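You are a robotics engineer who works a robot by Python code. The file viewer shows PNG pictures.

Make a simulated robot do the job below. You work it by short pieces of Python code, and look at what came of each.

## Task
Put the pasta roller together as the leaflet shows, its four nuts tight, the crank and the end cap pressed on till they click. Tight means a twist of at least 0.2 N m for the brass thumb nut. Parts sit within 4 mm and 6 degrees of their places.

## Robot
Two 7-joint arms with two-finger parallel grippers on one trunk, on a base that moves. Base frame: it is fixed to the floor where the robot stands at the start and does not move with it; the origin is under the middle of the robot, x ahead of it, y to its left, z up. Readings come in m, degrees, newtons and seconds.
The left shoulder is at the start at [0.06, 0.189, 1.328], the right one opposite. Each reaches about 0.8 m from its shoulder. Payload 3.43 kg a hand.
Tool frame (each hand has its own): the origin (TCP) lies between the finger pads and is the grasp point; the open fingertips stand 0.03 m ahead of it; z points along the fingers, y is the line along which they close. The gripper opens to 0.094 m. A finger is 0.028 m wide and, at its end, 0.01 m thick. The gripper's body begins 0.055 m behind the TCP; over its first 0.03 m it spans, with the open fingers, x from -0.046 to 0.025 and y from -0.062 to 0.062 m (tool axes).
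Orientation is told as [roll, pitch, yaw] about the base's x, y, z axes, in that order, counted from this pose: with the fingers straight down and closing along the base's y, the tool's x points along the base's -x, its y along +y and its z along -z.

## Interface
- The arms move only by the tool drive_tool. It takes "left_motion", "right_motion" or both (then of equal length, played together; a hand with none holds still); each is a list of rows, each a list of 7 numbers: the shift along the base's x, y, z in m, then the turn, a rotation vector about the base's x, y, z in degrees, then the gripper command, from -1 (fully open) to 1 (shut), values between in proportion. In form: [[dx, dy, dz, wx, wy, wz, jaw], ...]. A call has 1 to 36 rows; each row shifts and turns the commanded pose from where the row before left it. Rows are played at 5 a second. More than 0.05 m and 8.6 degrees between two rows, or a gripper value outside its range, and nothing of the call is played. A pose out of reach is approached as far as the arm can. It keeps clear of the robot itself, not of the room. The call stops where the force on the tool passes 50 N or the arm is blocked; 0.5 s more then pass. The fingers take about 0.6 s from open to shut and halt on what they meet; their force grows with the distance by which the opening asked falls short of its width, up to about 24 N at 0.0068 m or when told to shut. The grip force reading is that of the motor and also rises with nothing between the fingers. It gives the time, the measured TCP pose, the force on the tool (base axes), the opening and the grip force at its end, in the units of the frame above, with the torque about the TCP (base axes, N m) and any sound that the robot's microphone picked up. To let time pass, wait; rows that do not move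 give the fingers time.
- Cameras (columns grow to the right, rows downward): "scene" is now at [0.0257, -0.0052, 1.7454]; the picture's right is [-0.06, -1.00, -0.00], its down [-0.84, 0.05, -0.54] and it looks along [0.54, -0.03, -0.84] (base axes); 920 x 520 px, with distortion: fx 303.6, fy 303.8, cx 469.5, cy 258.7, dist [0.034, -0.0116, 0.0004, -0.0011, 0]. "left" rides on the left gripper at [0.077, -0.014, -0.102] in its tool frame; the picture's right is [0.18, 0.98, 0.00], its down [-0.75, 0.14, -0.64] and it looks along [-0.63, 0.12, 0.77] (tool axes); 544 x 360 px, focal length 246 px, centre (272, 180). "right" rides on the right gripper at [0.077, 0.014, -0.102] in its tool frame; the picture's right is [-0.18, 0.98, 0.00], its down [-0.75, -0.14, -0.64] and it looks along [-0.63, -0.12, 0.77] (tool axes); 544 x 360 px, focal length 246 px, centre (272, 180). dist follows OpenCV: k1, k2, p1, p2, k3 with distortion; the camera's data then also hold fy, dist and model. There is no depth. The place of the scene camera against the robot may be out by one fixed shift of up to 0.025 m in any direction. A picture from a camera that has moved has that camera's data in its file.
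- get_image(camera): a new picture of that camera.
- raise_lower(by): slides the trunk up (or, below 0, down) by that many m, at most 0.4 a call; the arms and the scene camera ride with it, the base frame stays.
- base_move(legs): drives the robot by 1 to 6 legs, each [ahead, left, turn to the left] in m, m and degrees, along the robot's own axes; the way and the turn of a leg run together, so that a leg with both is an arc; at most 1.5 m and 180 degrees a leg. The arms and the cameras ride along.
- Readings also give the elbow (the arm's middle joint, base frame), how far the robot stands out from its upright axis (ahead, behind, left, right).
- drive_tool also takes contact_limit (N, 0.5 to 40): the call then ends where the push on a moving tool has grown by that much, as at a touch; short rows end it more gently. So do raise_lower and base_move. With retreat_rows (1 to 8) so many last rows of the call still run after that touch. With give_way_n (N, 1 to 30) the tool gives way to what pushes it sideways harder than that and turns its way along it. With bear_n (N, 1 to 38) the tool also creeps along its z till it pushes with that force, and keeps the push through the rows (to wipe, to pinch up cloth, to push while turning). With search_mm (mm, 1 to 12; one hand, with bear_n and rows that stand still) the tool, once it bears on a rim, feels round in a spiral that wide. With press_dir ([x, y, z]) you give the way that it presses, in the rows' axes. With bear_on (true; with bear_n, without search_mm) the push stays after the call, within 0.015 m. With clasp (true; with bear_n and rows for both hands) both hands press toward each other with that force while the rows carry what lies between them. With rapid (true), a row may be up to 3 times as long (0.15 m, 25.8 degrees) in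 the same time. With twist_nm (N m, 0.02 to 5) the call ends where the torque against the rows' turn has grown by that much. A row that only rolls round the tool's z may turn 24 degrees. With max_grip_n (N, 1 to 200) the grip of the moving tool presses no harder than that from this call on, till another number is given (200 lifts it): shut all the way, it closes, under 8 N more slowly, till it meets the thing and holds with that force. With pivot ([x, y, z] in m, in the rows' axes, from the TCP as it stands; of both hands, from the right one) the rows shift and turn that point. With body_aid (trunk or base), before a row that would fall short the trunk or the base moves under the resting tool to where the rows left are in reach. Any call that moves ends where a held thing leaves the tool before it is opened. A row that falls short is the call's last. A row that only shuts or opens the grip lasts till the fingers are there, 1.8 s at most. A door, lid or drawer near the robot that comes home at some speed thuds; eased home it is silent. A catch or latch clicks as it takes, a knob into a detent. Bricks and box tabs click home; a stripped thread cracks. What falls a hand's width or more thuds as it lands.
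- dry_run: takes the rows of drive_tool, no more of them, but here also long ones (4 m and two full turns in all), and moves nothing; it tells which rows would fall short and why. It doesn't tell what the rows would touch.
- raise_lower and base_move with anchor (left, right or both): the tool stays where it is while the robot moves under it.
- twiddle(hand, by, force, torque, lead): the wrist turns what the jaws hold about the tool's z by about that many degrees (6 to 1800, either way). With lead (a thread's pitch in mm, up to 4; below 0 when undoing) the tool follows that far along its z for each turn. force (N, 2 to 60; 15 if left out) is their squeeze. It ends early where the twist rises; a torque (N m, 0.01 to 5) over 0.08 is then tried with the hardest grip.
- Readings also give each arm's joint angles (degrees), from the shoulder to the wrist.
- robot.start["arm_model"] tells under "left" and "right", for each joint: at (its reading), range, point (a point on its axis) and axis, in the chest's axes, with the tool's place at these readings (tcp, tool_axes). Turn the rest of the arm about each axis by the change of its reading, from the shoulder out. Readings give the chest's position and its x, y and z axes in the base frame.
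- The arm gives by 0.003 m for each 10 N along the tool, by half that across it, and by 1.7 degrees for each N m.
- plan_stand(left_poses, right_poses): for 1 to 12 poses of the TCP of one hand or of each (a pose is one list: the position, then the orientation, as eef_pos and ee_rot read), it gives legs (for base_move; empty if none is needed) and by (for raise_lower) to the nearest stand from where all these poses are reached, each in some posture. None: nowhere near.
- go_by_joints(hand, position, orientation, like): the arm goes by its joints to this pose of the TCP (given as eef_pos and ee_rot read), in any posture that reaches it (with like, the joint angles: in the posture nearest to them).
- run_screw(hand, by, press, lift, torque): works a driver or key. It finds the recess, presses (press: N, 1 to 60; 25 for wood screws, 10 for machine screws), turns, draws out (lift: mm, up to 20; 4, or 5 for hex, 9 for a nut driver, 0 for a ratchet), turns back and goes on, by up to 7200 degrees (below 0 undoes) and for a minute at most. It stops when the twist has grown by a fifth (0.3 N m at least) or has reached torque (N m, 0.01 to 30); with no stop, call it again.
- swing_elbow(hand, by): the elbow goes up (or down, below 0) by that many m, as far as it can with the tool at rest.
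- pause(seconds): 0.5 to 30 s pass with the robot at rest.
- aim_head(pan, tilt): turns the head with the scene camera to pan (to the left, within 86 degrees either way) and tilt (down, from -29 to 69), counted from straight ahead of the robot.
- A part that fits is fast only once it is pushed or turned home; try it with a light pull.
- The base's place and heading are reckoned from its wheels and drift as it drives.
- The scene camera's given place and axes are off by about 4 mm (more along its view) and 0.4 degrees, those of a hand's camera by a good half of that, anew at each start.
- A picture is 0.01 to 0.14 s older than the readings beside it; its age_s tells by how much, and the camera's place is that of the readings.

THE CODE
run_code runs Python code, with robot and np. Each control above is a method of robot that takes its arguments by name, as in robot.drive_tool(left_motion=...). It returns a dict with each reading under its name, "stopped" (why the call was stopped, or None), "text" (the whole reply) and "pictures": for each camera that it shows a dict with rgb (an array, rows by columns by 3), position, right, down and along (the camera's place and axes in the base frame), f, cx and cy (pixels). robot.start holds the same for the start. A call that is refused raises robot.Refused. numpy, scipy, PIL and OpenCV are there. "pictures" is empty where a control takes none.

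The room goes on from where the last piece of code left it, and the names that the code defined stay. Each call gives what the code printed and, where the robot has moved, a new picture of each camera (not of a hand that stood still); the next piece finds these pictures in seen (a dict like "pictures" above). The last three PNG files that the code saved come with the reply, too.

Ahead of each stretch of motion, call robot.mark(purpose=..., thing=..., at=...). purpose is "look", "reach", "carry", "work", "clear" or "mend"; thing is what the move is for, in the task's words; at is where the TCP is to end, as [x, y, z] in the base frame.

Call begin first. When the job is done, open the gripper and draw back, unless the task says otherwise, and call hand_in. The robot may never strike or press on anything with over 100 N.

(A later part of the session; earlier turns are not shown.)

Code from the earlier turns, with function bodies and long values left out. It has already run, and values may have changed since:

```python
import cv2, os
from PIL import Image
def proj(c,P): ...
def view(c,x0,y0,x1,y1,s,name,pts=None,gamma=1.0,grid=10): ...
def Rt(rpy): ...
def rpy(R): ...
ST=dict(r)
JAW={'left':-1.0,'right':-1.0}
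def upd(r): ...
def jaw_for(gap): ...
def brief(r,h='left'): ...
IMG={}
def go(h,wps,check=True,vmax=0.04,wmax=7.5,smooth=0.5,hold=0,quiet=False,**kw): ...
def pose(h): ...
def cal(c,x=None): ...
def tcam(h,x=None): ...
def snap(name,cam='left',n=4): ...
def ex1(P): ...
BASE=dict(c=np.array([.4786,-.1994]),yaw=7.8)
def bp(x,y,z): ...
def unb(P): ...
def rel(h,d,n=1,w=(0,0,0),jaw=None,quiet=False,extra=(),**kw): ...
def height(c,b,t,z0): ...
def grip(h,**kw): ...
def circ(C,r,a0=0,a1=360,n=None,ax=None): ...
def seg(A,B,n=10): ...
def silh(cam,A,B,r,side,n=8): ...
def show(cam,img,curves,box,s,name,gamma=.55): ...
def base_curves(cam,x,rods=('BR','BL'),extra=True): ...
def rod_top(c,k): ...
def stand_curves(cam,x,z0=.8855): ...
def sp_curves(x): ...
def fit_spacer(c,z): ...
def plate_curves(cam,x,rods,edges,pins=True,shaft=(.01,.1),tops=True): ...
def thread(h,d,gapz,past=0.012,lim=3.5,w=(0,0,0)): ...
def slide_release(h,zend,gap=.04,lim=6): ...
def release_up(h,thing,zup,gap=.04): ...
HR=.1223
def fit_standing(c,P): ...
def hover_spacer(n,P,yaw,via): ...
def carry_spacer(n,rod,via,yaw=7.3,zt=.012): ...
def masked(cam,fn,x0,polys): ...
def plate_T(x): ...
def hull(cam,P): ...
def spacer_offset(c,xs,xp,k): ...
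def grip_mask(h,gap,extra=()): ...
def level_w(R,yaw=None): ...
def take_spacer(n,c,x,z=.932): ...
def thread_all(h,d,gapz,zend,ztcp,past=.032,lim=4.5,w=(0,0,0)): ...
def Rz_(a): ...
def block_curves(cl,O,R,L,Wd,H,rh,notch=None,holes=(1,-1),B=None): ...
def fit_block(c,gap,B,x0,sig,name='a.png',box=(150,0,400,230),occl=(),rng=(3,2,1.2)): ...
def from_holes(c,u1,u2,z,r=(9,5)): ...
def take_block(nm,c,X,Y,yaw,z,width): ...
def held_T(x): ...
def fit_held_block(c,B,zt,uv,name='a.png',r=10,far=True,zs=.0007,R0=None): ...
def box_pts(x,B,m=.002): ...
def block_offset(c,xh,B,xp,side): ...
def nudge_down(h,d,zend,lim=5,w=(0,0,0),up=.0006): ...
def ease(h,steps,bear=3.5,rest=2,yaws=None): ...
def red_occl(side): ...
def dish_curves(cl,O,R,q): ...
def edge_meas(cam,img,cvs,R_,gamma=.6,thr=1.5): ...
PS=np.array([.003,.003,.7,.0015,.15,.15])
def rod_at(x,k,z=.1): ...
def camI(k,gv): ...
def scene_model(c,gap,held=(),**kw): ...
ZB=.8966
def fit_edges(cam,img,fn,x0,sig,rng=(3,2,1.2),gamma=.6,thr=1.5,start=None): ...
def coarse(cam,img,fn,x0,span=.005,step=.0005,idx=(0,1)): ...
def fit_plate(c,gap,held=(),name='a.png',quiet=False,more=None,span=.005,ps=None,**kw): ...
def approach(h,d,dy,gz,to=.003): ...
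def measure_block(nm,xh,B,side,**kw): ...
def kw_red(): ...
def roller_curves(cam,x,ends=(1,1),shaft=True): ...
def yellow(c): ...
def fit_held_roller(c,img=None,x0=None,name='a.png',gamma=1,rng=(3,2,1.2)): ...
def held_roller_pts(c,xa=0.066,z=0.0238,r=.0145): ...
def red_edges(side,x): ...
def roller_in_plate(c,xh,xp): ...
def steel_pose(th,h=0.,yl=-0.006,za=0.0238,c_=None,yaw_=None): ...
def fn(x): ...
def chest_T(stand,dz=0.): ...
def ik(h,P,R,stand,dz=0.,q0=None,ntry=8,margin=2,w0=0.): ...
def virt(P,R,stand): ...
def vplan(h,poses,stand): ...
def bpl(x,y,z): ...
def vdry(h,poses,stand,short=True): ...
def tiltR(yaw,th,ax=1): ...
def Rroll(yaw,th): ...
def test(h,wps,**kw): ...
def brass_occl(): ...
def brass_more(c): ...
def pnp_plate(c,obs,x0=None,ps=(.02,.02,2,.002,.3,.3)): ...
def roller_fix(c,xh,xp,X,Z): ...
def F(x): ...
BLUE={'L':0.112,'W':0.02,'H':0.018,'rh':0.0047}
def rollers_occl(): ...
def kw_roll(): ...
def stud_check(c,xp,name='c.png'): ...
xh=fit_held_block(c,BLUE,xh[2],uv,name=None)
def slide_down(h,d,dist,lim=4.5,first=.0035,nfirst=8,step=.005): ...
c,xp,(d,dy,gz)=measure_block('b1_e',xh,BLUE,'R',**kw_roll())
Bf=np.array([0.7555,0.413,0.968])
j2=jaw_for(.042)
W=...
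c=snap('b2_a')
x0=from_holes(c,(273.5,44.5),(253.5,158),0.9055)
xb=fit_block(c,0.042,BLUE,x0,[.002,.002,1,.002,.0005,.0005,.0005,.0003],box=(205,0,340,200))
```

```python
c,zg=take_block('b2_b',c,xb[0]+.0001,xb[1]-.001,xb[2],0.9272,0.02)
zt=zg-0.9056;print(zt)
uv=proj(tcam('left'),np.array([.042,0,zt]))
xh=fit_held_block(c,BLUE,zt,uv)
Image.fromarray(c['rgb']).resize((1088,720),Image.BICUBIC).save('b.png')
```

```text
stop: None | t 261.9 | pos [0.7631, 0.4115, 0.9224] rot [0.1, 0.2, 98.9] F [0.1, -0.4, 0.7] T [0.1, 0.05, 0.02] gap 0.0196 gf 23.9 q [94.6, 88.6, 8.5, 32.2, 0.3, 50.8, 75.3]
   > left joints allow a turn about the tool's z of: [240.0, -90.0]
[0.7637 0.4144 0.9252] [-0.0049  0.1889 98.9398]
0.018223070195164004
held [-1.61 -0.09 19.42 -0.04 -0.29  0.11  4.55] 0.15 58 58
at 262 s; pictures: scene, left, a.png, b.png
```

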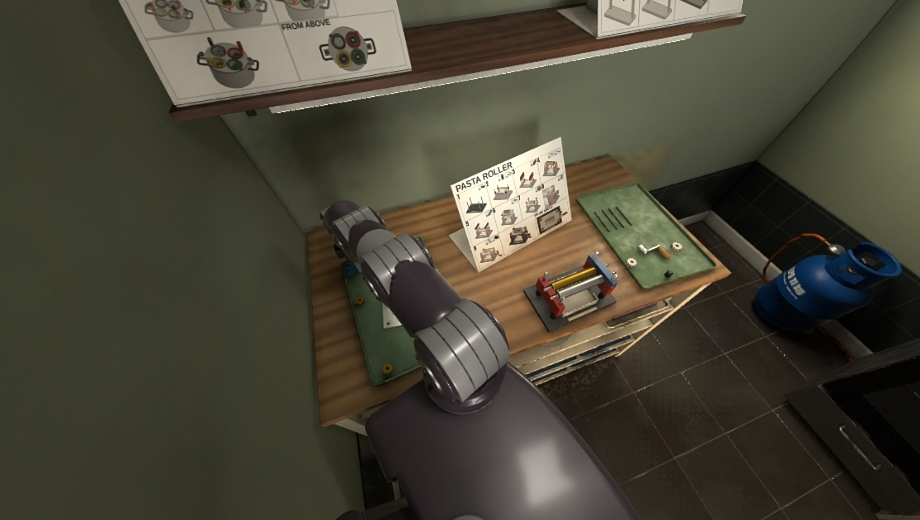

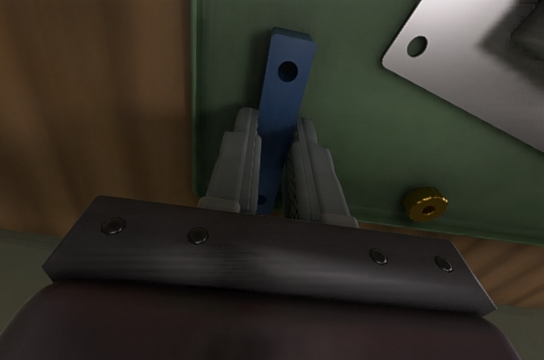

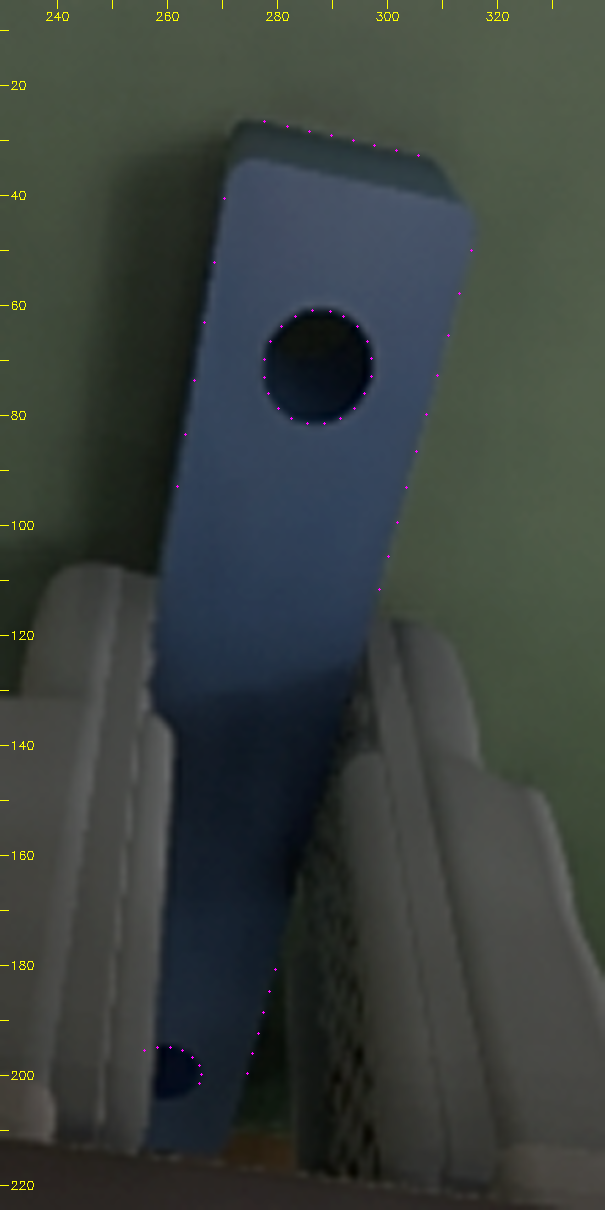

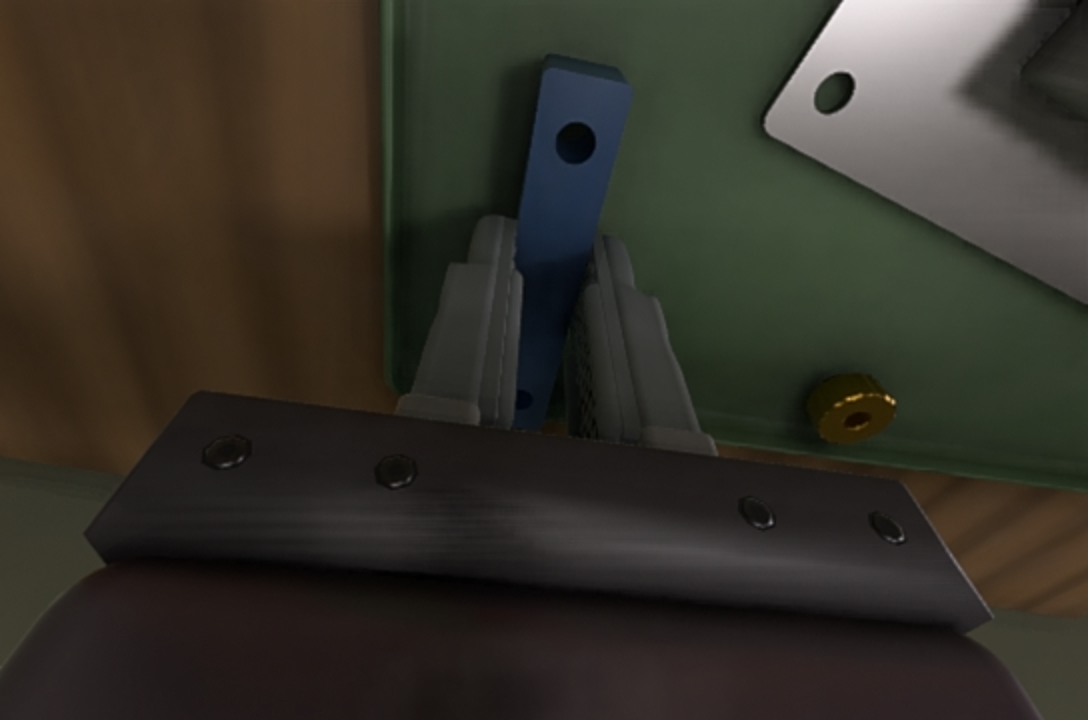

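```python
T=bp(xh[0],.085,1.070);yaw=BASE['yaw']+.2
robot.mark(purpose='carry',thing='blue cap',at=[float(T[0]),float(T[1]),1.016])
p,R=pose('left')
W=[(p+[-.004,-.004,.035],None,None,.022),((0.70,0.35,1.03),(0,0,85)),((0.55,0.10,1.08),(0,0,38)),((T[0]+.003,T[1]+.012,1.085),(0,0,yaw)),(T,(0,0,yaw),None,.015)]
print(test('left',W,vmax=.045))
r=go('left',W,vmax=.045)
c=snap('b2_c');print(c['tcp'],rpy(c['R']))
xh=fit_held_block(c,BLUE,xh[2],uv,name=None)
def kw_blue(sides=(-1,)):
    k=kw_roll();k['occl']=k['occl']+[[bp(a*.058,s*.085+b*.012,z) for a in(-1,1) for b in(-1,1) for z in(ZB+.07,ZB+.101)] for s in sides]
    for s in sides:
        for q in('F','B'): k['zlow'][q+('R' if s<0 else 'L')]=.1
    return k
xp=fit_plate(c,.02,[box_pts(xh,BLUE)],name='b.png',**kw_blue());d,dy,gz=block_offset(c,xh,BLUE,xp,'L')
```

```text
(18, 'every row is in reach')
stop: None | t 266.6 | pos [0.4608, -0.1115, 1.0684] rot [0.1, -0.1, 7.5] F [-0.1, 0.6, -2.3] T [0.03, 0.02, 0.01] gap 0.0196 gf 23.6 q [13.9, 28.2, 32.8, 97.0, -0.1, 21.9, 65.0]
   > left joints allow a turn about the tool's z of: [230.0, -100.0]
[ 0.4599 -0.1099  1.0694] [ 0.1688 -0.2052  7.684 ]
held [-1.65 -0.15 19.41  0.04 -0.24  0.18  4.54] 0.29 58 58
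plate [ 472.41 -193.41    7.3   896.93    0.04    0.02] 0.13 15 15
offsets [-0.1002  0.6869] [-0.0599  0.3957] dyaw -0.2 gaps [0.0104 0.0111] lean [-0.42 -0.18]
at 267 s; pictures: scene, left, b.png
```

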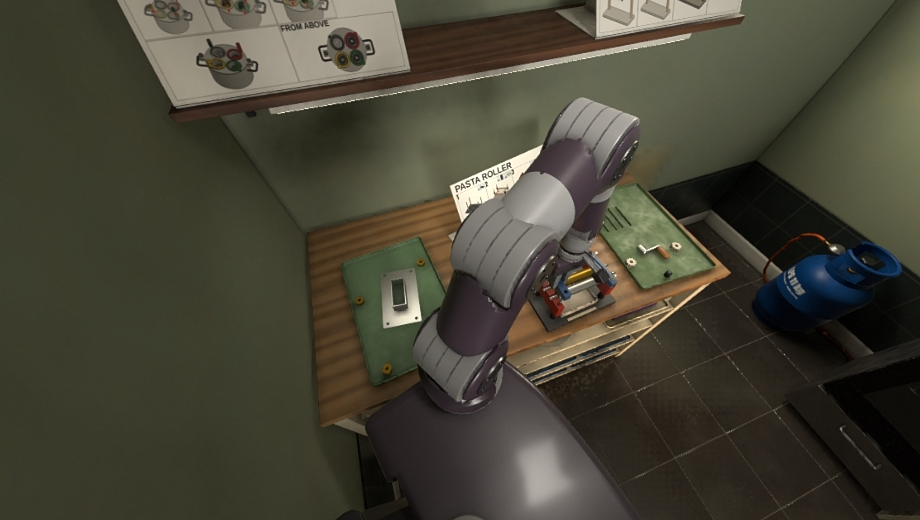

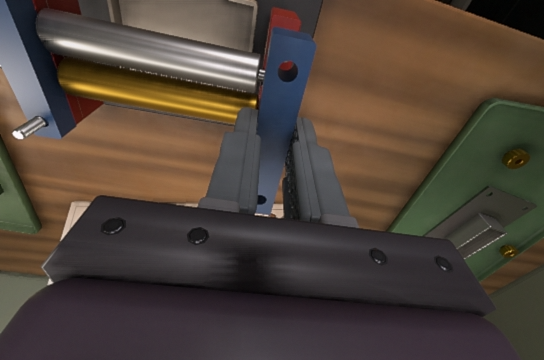

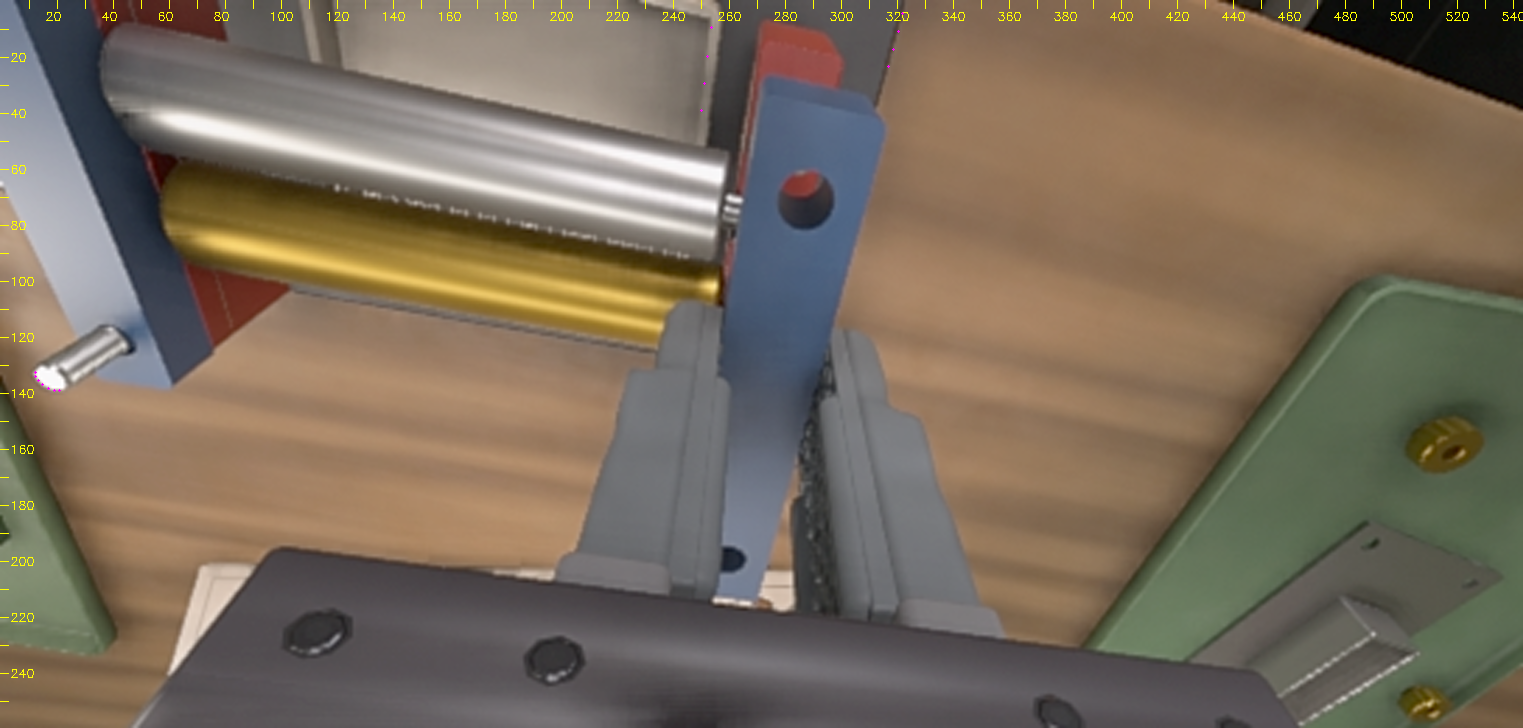

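```python
ZR0,ZR1,ZBL,ZRO=.0348,.0800,.1000,.0745
def Box(lo,hi,feat=True,skip=()): return dict(t='box',lo=np.array(lo,float),hi=np.array(hi,float),feat=feat,skip=skip)
def Cyl(A,B,r,feat=True,ends=(0,0)): return dict(t='cyl',A=np.array(A,float),B=np.array(B,float),r=r,feat=feat,ends=ends)
def cad(blue=(-1,1),cover=False,nuts=(),extra=()):
    P=[Box([-.07445,-.11955,-.012],[.07445,.11955,0]),Box([-.0551,-.0617,0],[.0557,.0633,.018],skip=('crease',))]
    for s in(-1,1):
        P.append(Box([-.0558,s*.085-.01,ZR0],[.0558,s*.085+.01,ZR1],skip=('topmid',)))
        if s in blue: P.append(Box([-.056,s*.085-.01,ZR1],[.056,s*.085+.01,ZBL]))
        for a in(-1,1):
            P.append(Cyl([a*.042,s*.085,0],[a*.042,s*.085,ZR0],.0095,feat=False))
            P.append(Cyl([a*.042,s*.085,ZR1],[a*.042,s*.085,.102],.0039))
            P.append(Cyl([a*.042,s*.085,.102],[a*.042,s*.085,.1213],.004,feat=False))
            P.append(Cyl([a*.042,s*.085,.1213],[a*.042,s*.085,HR],.003,feat=False,ends=(0,1)))
    for a in(-1,1):
        P.append(Cyl([a*.015,-.072,ZRO],[a*.015,.072,ZRO],.0137));P.append(Cyl([a*.015,-.127,ZRO],[a*.015,.098,ZRO],.005,feat=False))
    return P+list(extra)
def hit(prim,o,X,shrink=0.):
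    d=X-o;L=np.linalg.norm(d,axis=1);u=d/L[:,None]
    if prim['t']=='box':
        with np.errstate(divide='ignore',invalid='ignore'):
            t1=(prim['lo']+shrink-o)/u;t2=(prim['hi']-shrink-o)/u
        tn=np.nanmax(np.minimum(t1,t2),1);tf=np.nanmin(np.maximum(t1,t2),1)
    else:
        a=prim['B']-prim['A'];H=np.linalg.norm(a);a=a/H;oc=o-prim['A'];ua=u@a;oa=oc@a;up=u-ua[:,None]*a;op=oc-oa*a
        A_=(up*up).sum(1)+1e-12;B_=up@op;C_=op@op-(prim['r']-shrink)**2;D=B_*B_-A_*C_;sq=np.sqrt(np.maximum(D,0))
        with np.errstate(divide='ignore',invalid='ignore'):
            s1=(shrink-oa)/ua;s2=(H-shrink-oa)/ua
        tn=np.maximum((-B_-sq)/A_,np.minimum(s1,s2));tf=np.where(D>0,np.minimum((-B_+sq)/A_,np.maximum(s1,s2)),-1)
    return (tf>tn)&(tf>0),tn,L
def cad_curves(P,o,step=.004):
    out=[];cam={'position':o}
    for i,p in enumerate(P):
        if p['t']=='box' and p['feat']:
            lo,hi=p['lo'],p['hi']
            for ax in range(3):
                b,c_=[k for k in range(3) if k!=ax]
                for sb in(0,1):
                    for sc in(0,1):
                        A=lo.copy();B=hi.copy();A[b]=B[b]=(lo,hi)[sb][b];A[c_]=B[c_]=(lo,hi)[sc][c_]
                        fb=(o[b]-A[b])*(2*sb-1);fc=(o[c_]-A[c_])*(2*sc-1)
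                        if fb<0 and fc<0: continue
                        dist=np.linalg.norm((A+B)/2-o)
                        if fb>0 and fc>0 and ('crease' in p['skip'] or min(fb,fc)/dist*min((hi-lo)[[b,c_]])/dist*246<2.5): continue
                        A[ax]+=.0025;B[ax]-=.0025
                        if B[ax]-A[ax]<.004: continue
                        cv=seg(A,B,max(3,int((B[ax]-A[ax])/step)+1))
                        if 'topmid' in p['skip'] and ax==0 and sc==1:
                            out+=[(i,cv[cv[:,0]<-.023]),(i,cv[cv[:,0]>.023])]
                        else: out.append((i,cv))
        if p['t']=='cyl':
            a=p['B']-p['A'];H=np.linalg.norm(a);a=a/H
            if p['feat']: out+=[(i,silh(cam,p['A']+a*.002,p['B']-a*.002,p['r'],s,max(3,int(H/step)))) for s in(1,-1)]
            for e,C in zip(p['ends'],(p['A'],p['B'])):
                if e:
                    v=o-C;v-=a*(v@a);v/=np.linalg.norm(v);w=np.cross(a,v);facing=(o-C)@a*(1 if C is p['B'] else -1)>0
                    out.append((i,circ(C,p['r'],-70,70,7,ax=(-v if facing else v,w))))
    return out
def cad_model(c,P,x0,polys=(),margin=.0012,step=.004):
    O,R=plate_T(x0);o=R.T@(c['position']-O);keep=[]
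    for i,cv in cad_curves(P,o,step):
        if len(cv)<3: continue
        k=np.ones(len(cv),bool)
        for j_,p in enumerate(P):
            if j_==i: continue
            h_,tn,L=hit(p,o,cv,-margin);k&=~(h_&(tn<L-.006))
            h_,tn,L=hit(p,o,cv,.0002);k&=~(h_&(tn<L))
        Wd=O+cv@R.T;uv=np.atleast_2d(proj(c,Wd));H_,W_=c['rgb'].shape[:2]
        k&=(uv[:,0]>2)&(uv[:,0]<W_-3)&(uv[:,1]>2)&(uv[:,1]<H_-3)&((Wd-c['position'])@c['along']>.02)
        for p in polys: k&=np.array([cv2.pointPolygonTest(p,(float(a),float(b)),False)<0 for a,b in uv])
        if k.sum()>=3: keep.append(cv[k])
    def F(x):
        O,R=plate_T(x);return [O+cv@R.T for cv in keep]
    return F
def fit_cad(c,gap,held=(),P=None,name='b.png',h='left',x0=None,span=.004,ps=None,box=(0,0,544,260),sc=2.8,polys=None):
    P=cad() if P is None else P;x0=np.array([*BASE['c'],BASE['yaw'],ZB,0,0]) if x0 is None else np.array(x0,float)
    polys=grip_mask(h,gap,held) if polys is None else polys
    F=cad_model(c,P,x0,polys);x=coarse(c,c['rgb'],F,x0,span) if span else x0;F=cad_model(c,P,x,polys)
    x,rms,n,N=fit_edges(c,c['rgb'],F,x,PS if ps is None else ps,rng=(1.8,1.4,1.2))
    print('plate',(x*[1000,1000,1,1000,1,1]).round(2),round(rms,2),n,N)
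    if name: show(c,c['rgb'],F(x),box,sc,name,gamma=.7)
    return x
xp=fit_cad(c,.02,[box_pts(xh,BLUE)],cad(blue=(-1,)));d,dy,gz=block_offset(c,xh,BLUE,xp,'L')
cc=cal(IMG['b1_f']);fit_cad(cc,.0367,(),cad(blue=(-1,)),name='a.png');fit_plate(cc,.0367,(),name=None,**kw_blue())
```

```text
plate [ 473.44 -194.24    7.1   895.55   -0.1    -0.32] 0.47 223 238
offsets [0.6036 0.2797] [ 0.6789 -0.2975] dyaw -0.4 gaps [0.0123 0.0125] lean [-0.42 -0.18]
plate [ 474.99 -194.68    7.27  896.44   -0.     -0.19] 0.49 372 391
plate [ 474.8  -194.98    7.14  896.66   -0.1    -0.2 ] 0.24 69 71
at 267 s; pictures: b.png, a.png
```

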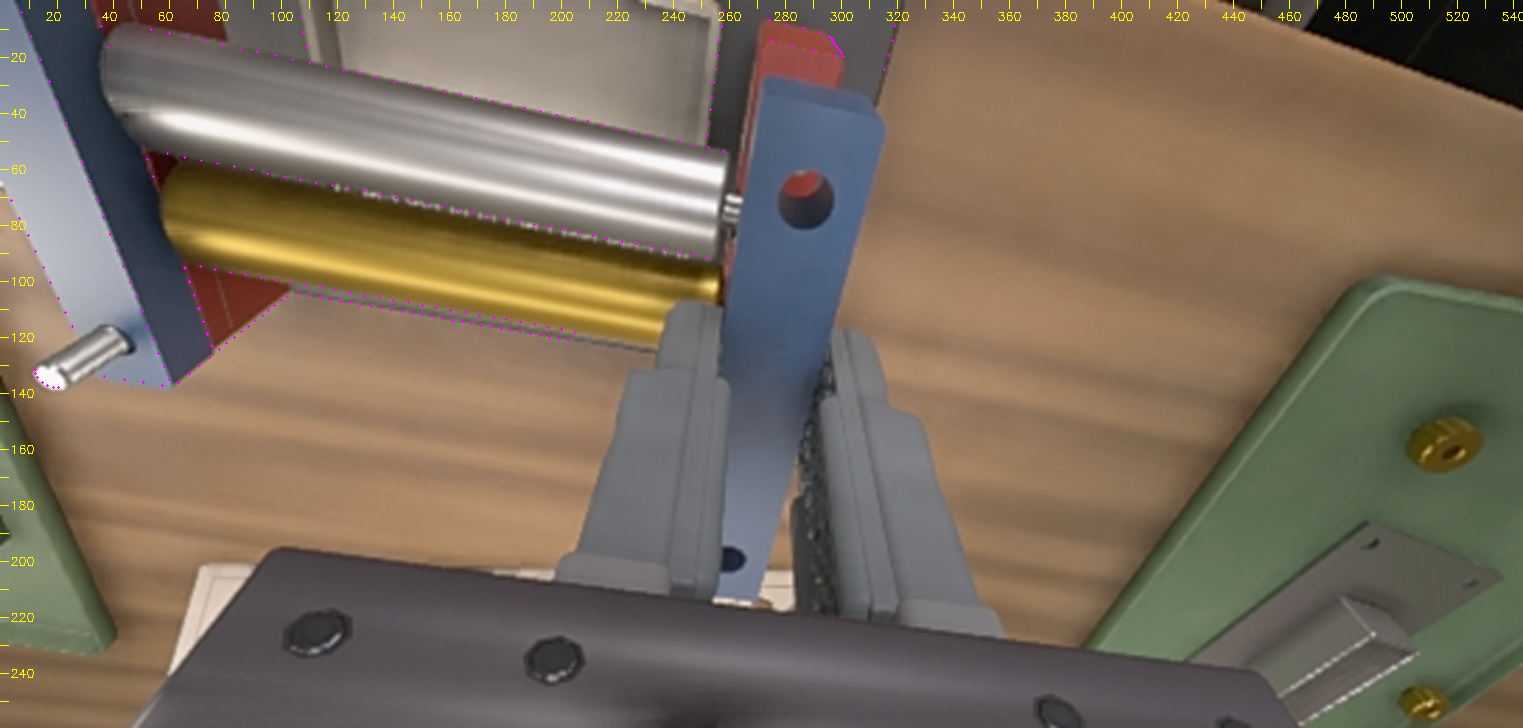

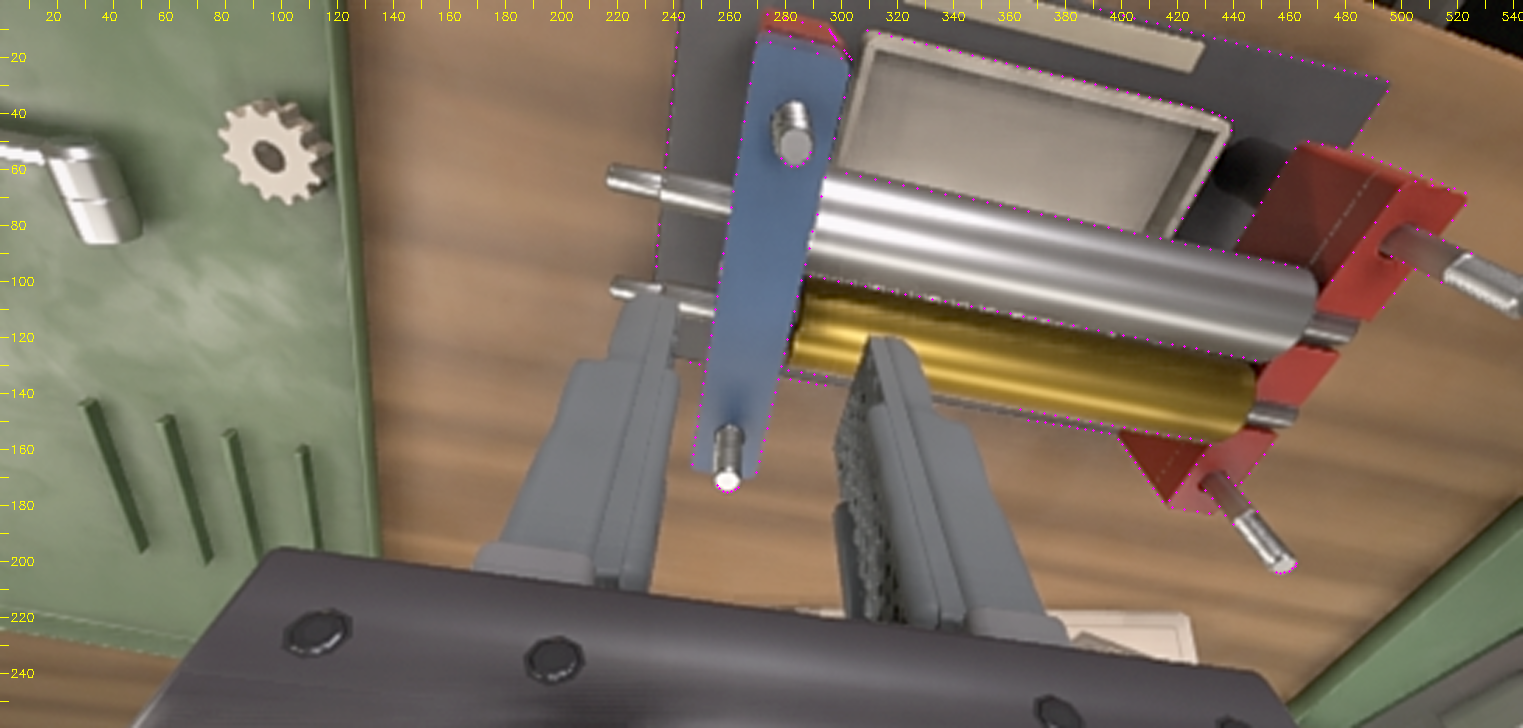

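```python
d=np.array([.00045,.00015])
# small levelling turn about the cap itself
w=np.array([-.1,.3,-.33])
r=rel('left',[d[0]*.7+0.04*np.radians(w[1]),d[1]*.7-0.04*np.radians(w[0]),-.0045],1,w=w,extra=[[d[0]*.3,d[1]*.3,-.0045,0,0,0,1]],quiet=True)
c=snap('b2_d');print(c['tcp'],rpy(c['R']))
xp=fit_cad(c,.02,[box_pts(xh,BLUE)],cad(blue=(-1,)));d,dy,gz=block_offset(c,xh,BLUE,xp,'L')
x2=fit_plate(c,.02,[box_pts(xh,BLUE)],name=None,**kw_blue());block_offset(c,xh,BLUE,x2,'L')
```

```text
[ 0.4624 -0.1095  1.0603] [0.3803 0.2384 7.1974]
plate [ 474.73 -194.1     7.14  895.32   -0.01   -0.31] 0.53 207 228
offsets [-0.3438 -0.6634] [-0.3681 -0.4773] dyaw 0.13 gaps [0.0035 0.0031] lean [ 0.04 -0.33]
plate [ 473.61 -193.42    7.28  896.81    0.03    0.02] 0.1 12 12
offsets [-1.0865 -0.191 ] [-1.1361  0.2045] dyaw 0.27 gaps [0.0017 0.0017] lean [ 0.04 -0.33]
at 267 s; pictures: scene, left, b.png
```

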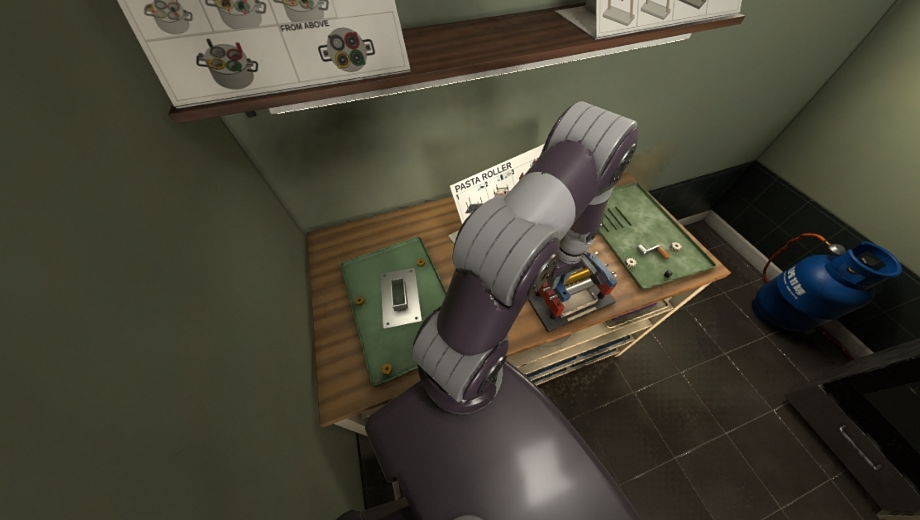

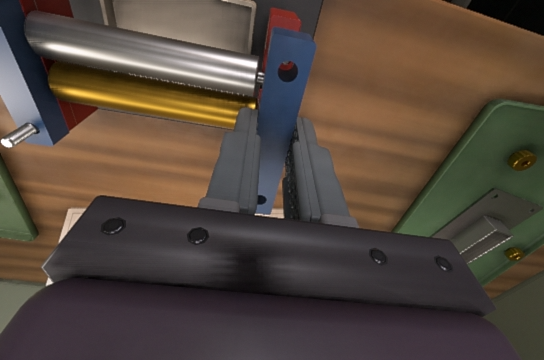

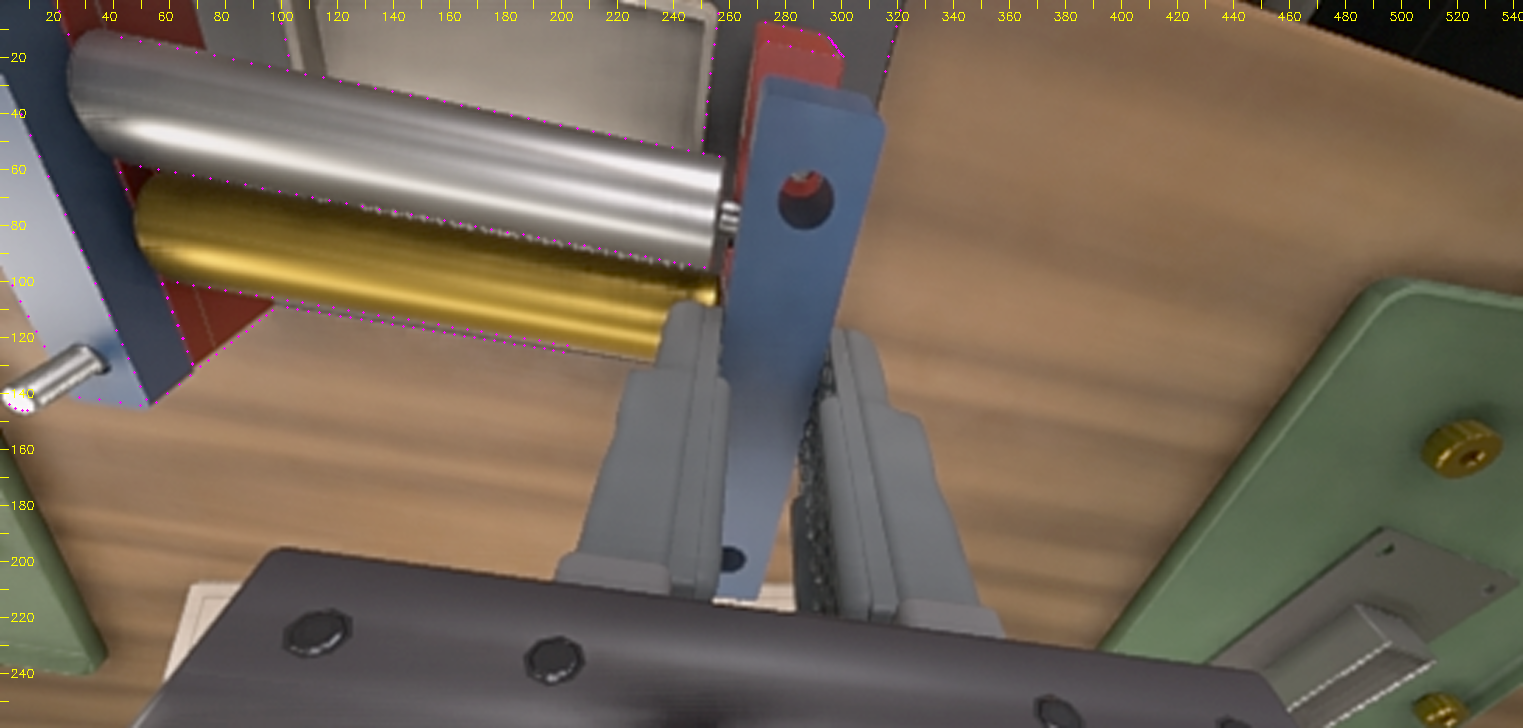

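```python
r=slide_down('left',np.array([-.0005,-.00045]),1.0603-1.0155+.002,first=.003,nfirst=9)
c=snap('b2_e');print(c['tcp'],rpy(c['R']))
xp=fit_cad(c,.02,[box_pts(xh,BLUE)],cad(blue=(-1,)));d,dy,gz=block_offset(c,xh,BLUE,xp,'L')
```

```text
stop: stopped in row 9 (left hand): the force on the tool changed by as much as was asked; the commanded pose now lies on the row's line, as far along as the tool got | t 269.7 | pos [0.4609, -0.1104, 1.0383] rot [0.4, 0.4, 7.1] F [-0.2, 0.1, -1.1] T [0.07, -0.01, 0.03] gap 0.0196 gf 24.1 q [14.1, 33.2, 34.0, 94.0, 0.7, 19.3, 63.5]
   > left joints allow a turn about the tool's z of: [230.0, -110.0]
   > stopped in row 9 (left hand): the force on the tool changed by as much as was asked; the commanded pose now lies on the row's line, as far along as the tool got
[ 0.4622 -0.1093  1.0392] [0.5031 0.2965 7.176 ]
plate [ 474.14 -192.93    6.99  896.08    0.25    0.1 ] 0.46 174 178
offsets [ 0.2521 -0.0666] [ 0.2524 -0.0695] dyaw -0.0 gaps [-0.019  -0.0189] lean [ 0.11 -0.45]
at 270 s; pictures: scene, left, b.png
```

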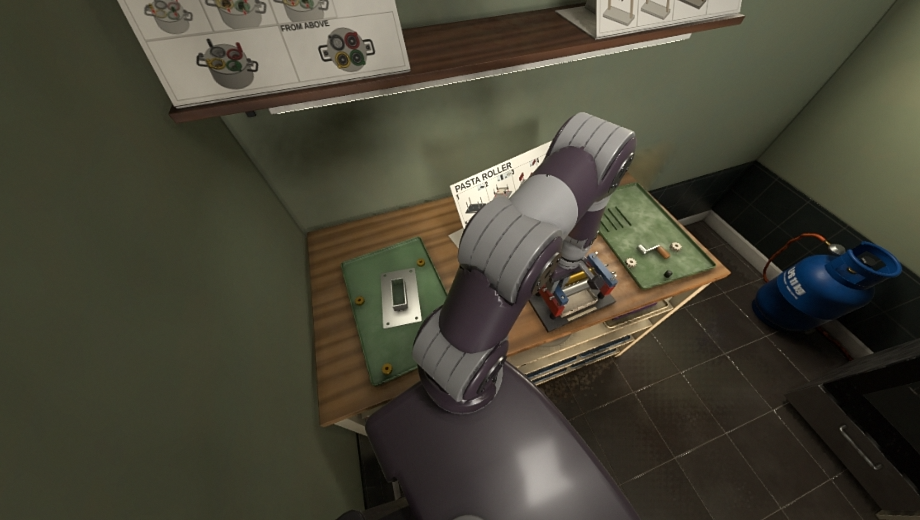

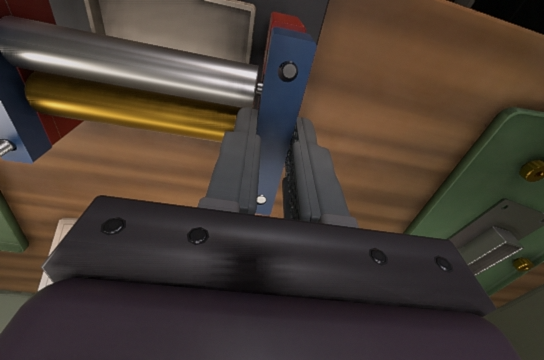

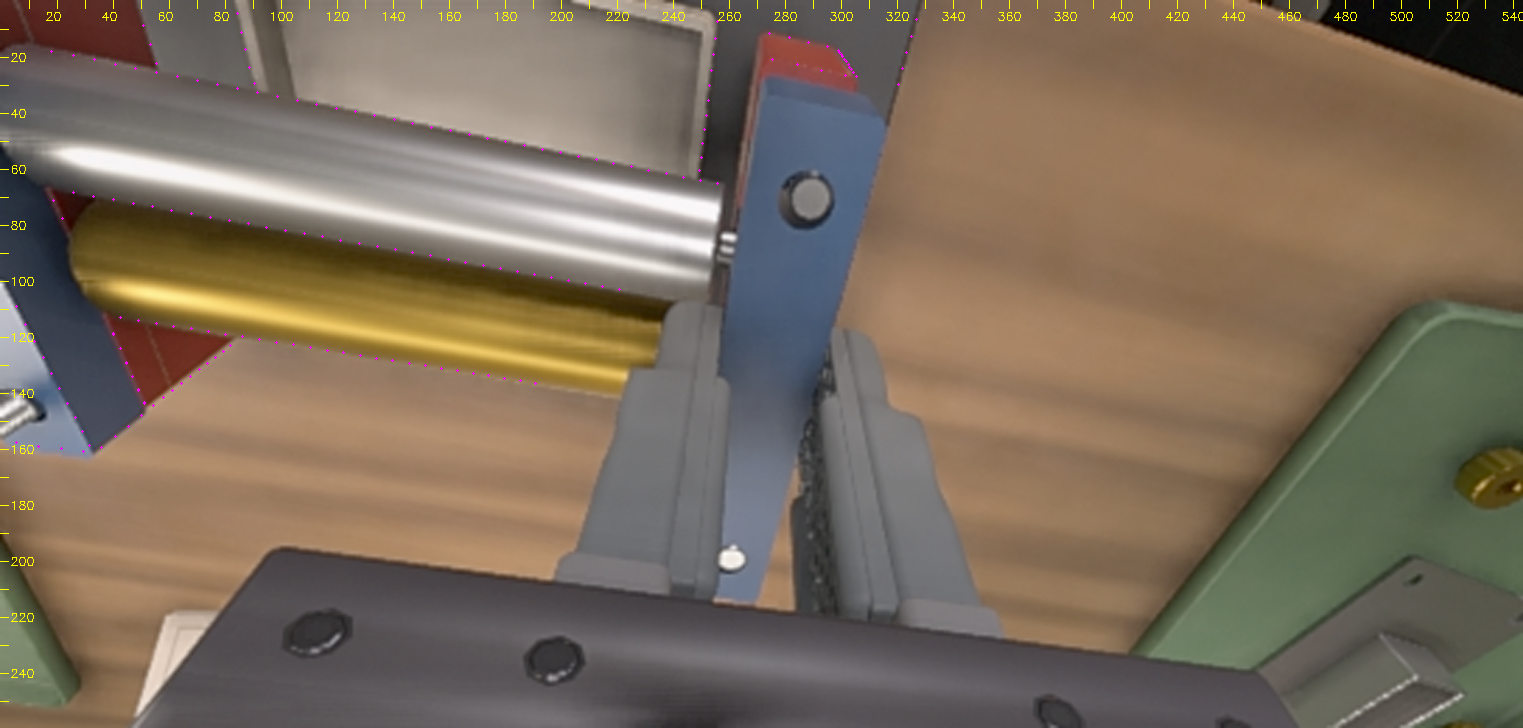

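```python
def tips_in_holes(c,holes,ztip,rh=.0045,name='a.png'):
    """holes: list of tool-frame centres of the holes' top rims. Fits each stud's flat top."""
    tc=tcam('left');out=[];ims=[]
    for Hc in holes:
        fn=lambda x:[circ([x[0],x[1],ztip],x[2],0,345,20)]
        best=None
        for dx in(-.0006,0,.0006):
            for dy_ in(-.0006,0,.0006):
                x,rms,n,N=fit_edges(tc,c['rgb'],fn,[Hc[0]+dx,Hc[1]+dy_,.003],[.001,.001,.0002],rng=(1.5,1.2))
                sc_=rms+(N-n)*.05
                if best is None or sc_<best[0]: best=(sc_,x,rms,n)
        x=best[1];out.append(x[:2]-Hc[:2]);print('tip-hole (tool, mm)',((x[:2]-Hc[:2])*1e3).round(2),'r',round(x[2]*1e3,2),best[2:],'world',(c['R']@np.r_[x[:2]-Hc[:2],0]*1e3).round(2))
        u,v=proj(tc,np.array(Hc));show(tc,c['rgb'],fn(x)+[circ(Hc,rh,0,345,24)],(u-16,v-16,u+16,v+16),16,'tmp.png',gamma=.8);ims.append(np.array(Image.open('tmp.png'))[:490,:490])
    Image.fromarray(np.hstack(ims)).save(name);return np.array(out)
xh=fit_held_block(c,BLUE,xh[2],uv,name=None)
O,R=held_T(xh);holes=[O+R@[s*.042,0,0] for s in(1,-1)]
e=tips_in_holes(c,holes,xh[2]+.0005)
```

```text
held [ 0.46 -0.39 17.67 -0.06  0.98  0.03  3.82] 0.41 50 58
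tip-hole (tool, mm) [-1.15  0.95] r 3.01 (0.0836555831247292, 20) world [1.02 1.09 0.  ]
tip-hole (tool, mm) [-0.59  1.01] r 3.08 (0.16975401815114538, 20) world [0.46 1.08 0.01]
at 270 s; pictures: tmp.png, a.png
```

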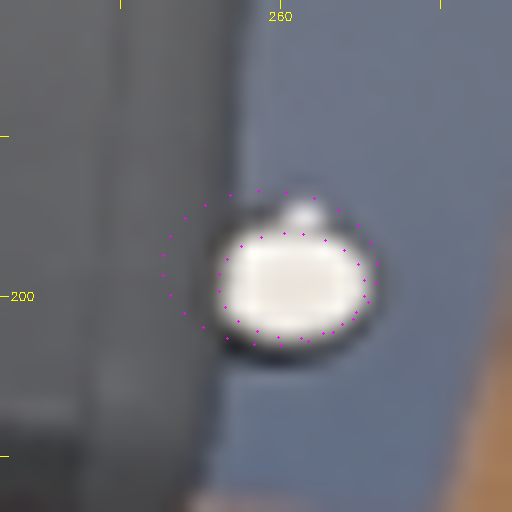

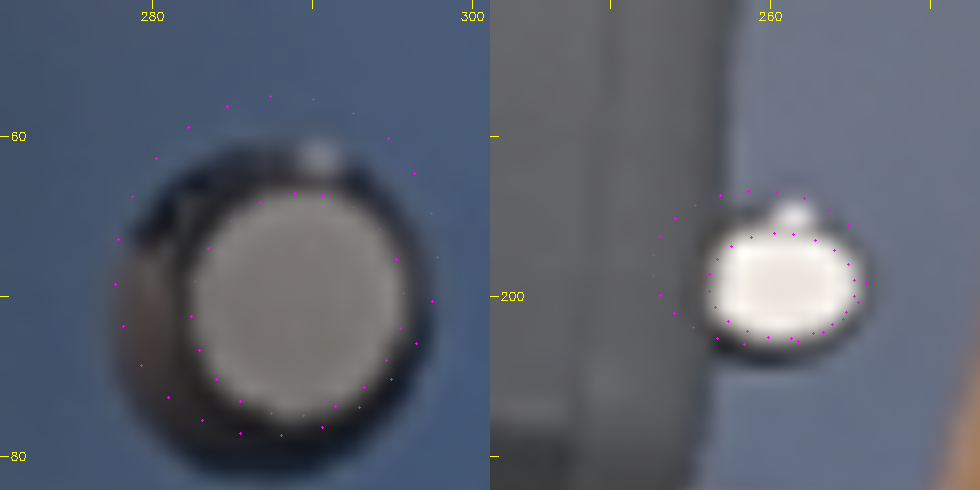

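```python
xh=np.array([-.00165,-.00015,.01941,.04,-.24,.18,.00454])
O,R=held_T(xh);holes=[O+R@[s*.042,0,0] for s in(1,-1)]
e=tips_in_holes(c,holes,xh[2]+.0003)
```

```text
tip-hole (tool, mm) [0.51 0.8 ] r 3.07 (0.0900684418410813, 20) world [-0.61  0.73  0.01]
tip-hole (tool, mm) [-0.02  1.08] r 3.11 (0.1576373527209943, 20) world [-0.11  1.08  0.01]
at 270 s; pictures: tmp.png, a.png
```

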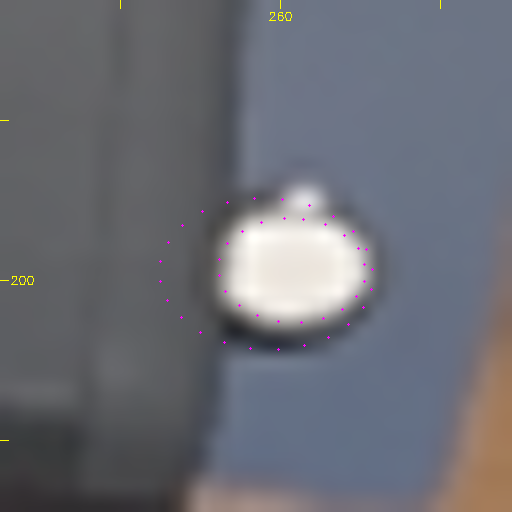

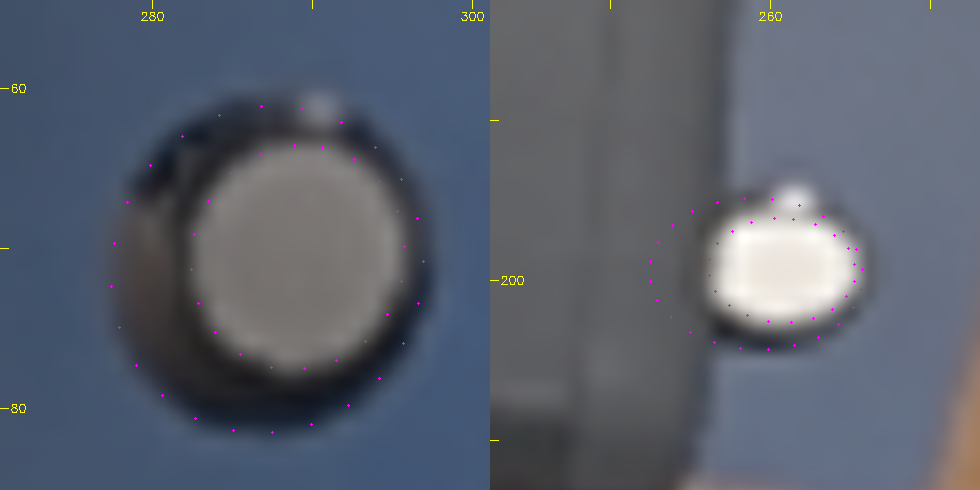

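```python
r=nudge_down('left',(-.0004,.00075),1.0135)
c=snap('b2_f');print(c['tcp'],rpy(c['R']))
xp=fit_cad(c,.02,[box_pts(xh,BLUE)],cad(blue=(-1,)));d,dy,gz=block_offset(c,xh,BLUE,xp,'L')
```

```text
stop: stopped in row 9 (left hand): the force on the tool changed by as much as was asked; the commanded pose now lies on the row's line, as far along as the tool got | t 272.3 | pos [0.4628, -0.1098, 1.0165] rot [0.3, 0.4, 7.1] F [-0.1, -0.6, -1.0] T [-0.05, 0.04, -0.01] gap 0.0196 gf 24.0 q [14.3, 36.5, 35.0, 92.0, 1.0, 17.0, 63.1]
   > left joints allow a turn about the tool's z of: [230.0, -110.0]
   > stopped in row 9 (left hand): the force on the tool changed by as much as was asked; the commanded pose now lies on the row's line, as far along as the tool got
[ 0.4636 -0.1093  1.0162] [0.4077 0.3181 7.0895]
plate [ 474.72 -193.51    6.82  896.28   -0.08    0.1 ] 0.42 139 147
offsets [-0.3482  0.0669] [-0.3329 -0.0608] dyaw -0.09 gaps [-0.0417 -0.0417] lean [ 0.12 -0.35]
at 272 s; pictures: scene, left, b.png
```

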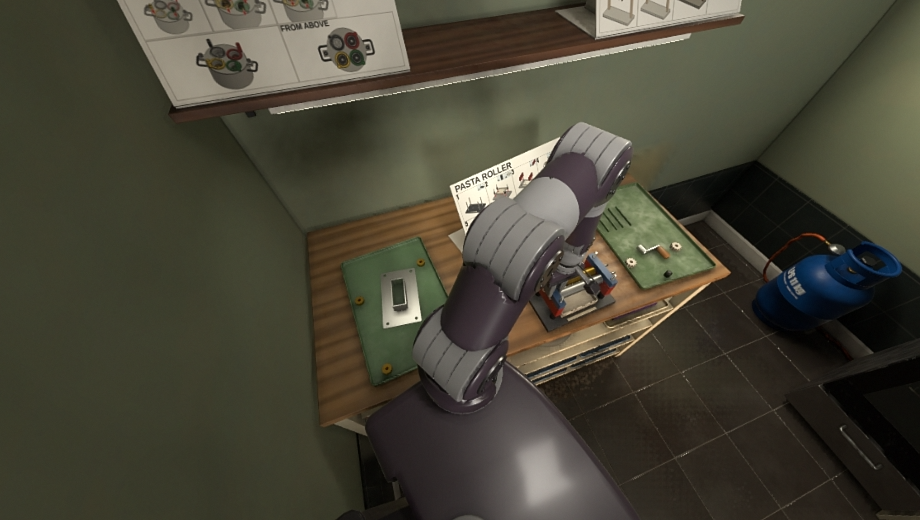

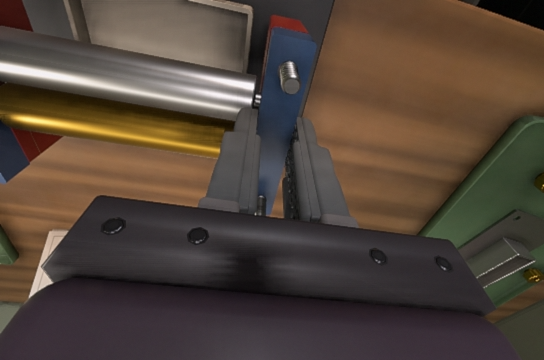

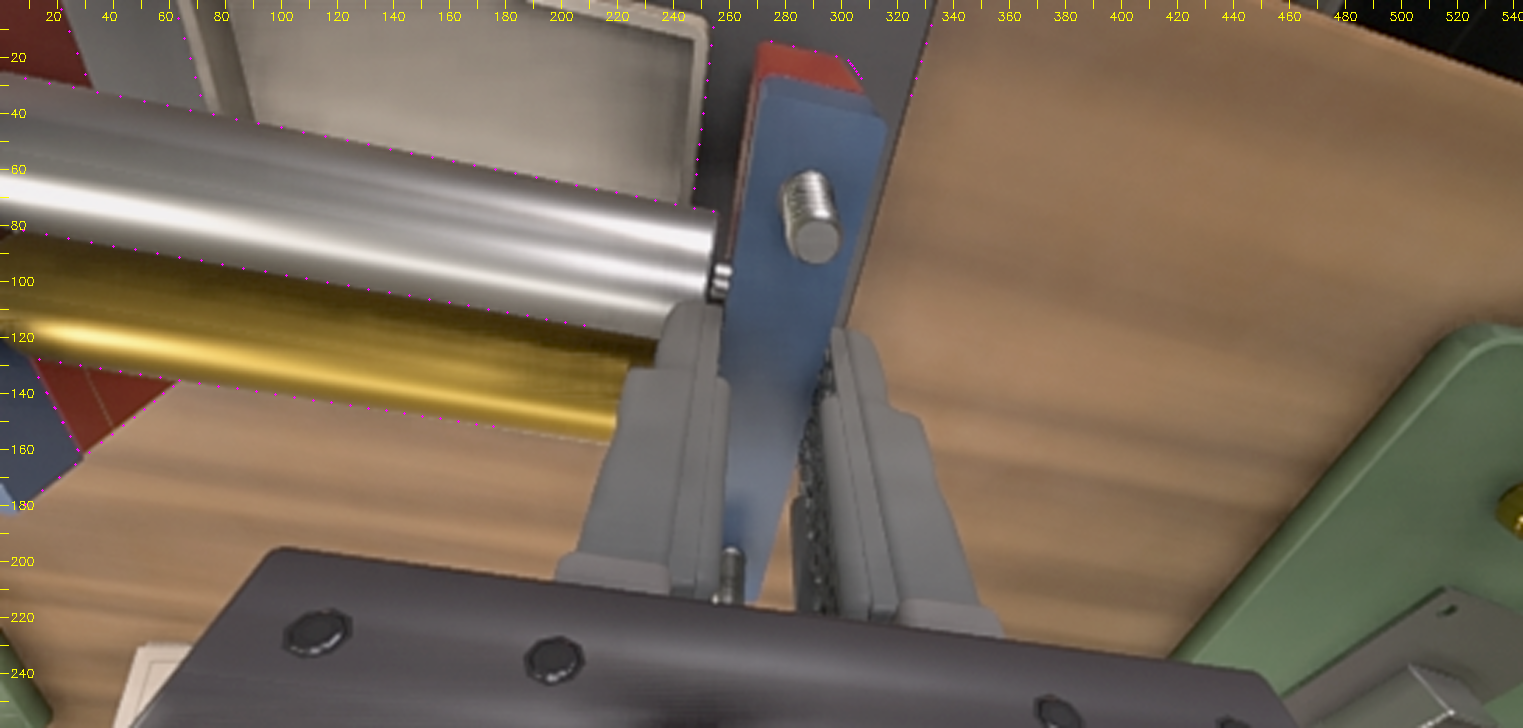

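```python
view(IMG['b1_a'],330,95,490,245,7,'a.png',gamma=.6);view(IMG['b2_a'],340,0,544,150,7,'b.png',gamma=.6)
s=snap('L4','scene');view(s,372,260,428,334,16,'c.png',gamma=.9,grid=5)
```

```text
at 272 s; pictures: a.png, b.png, c.png
```

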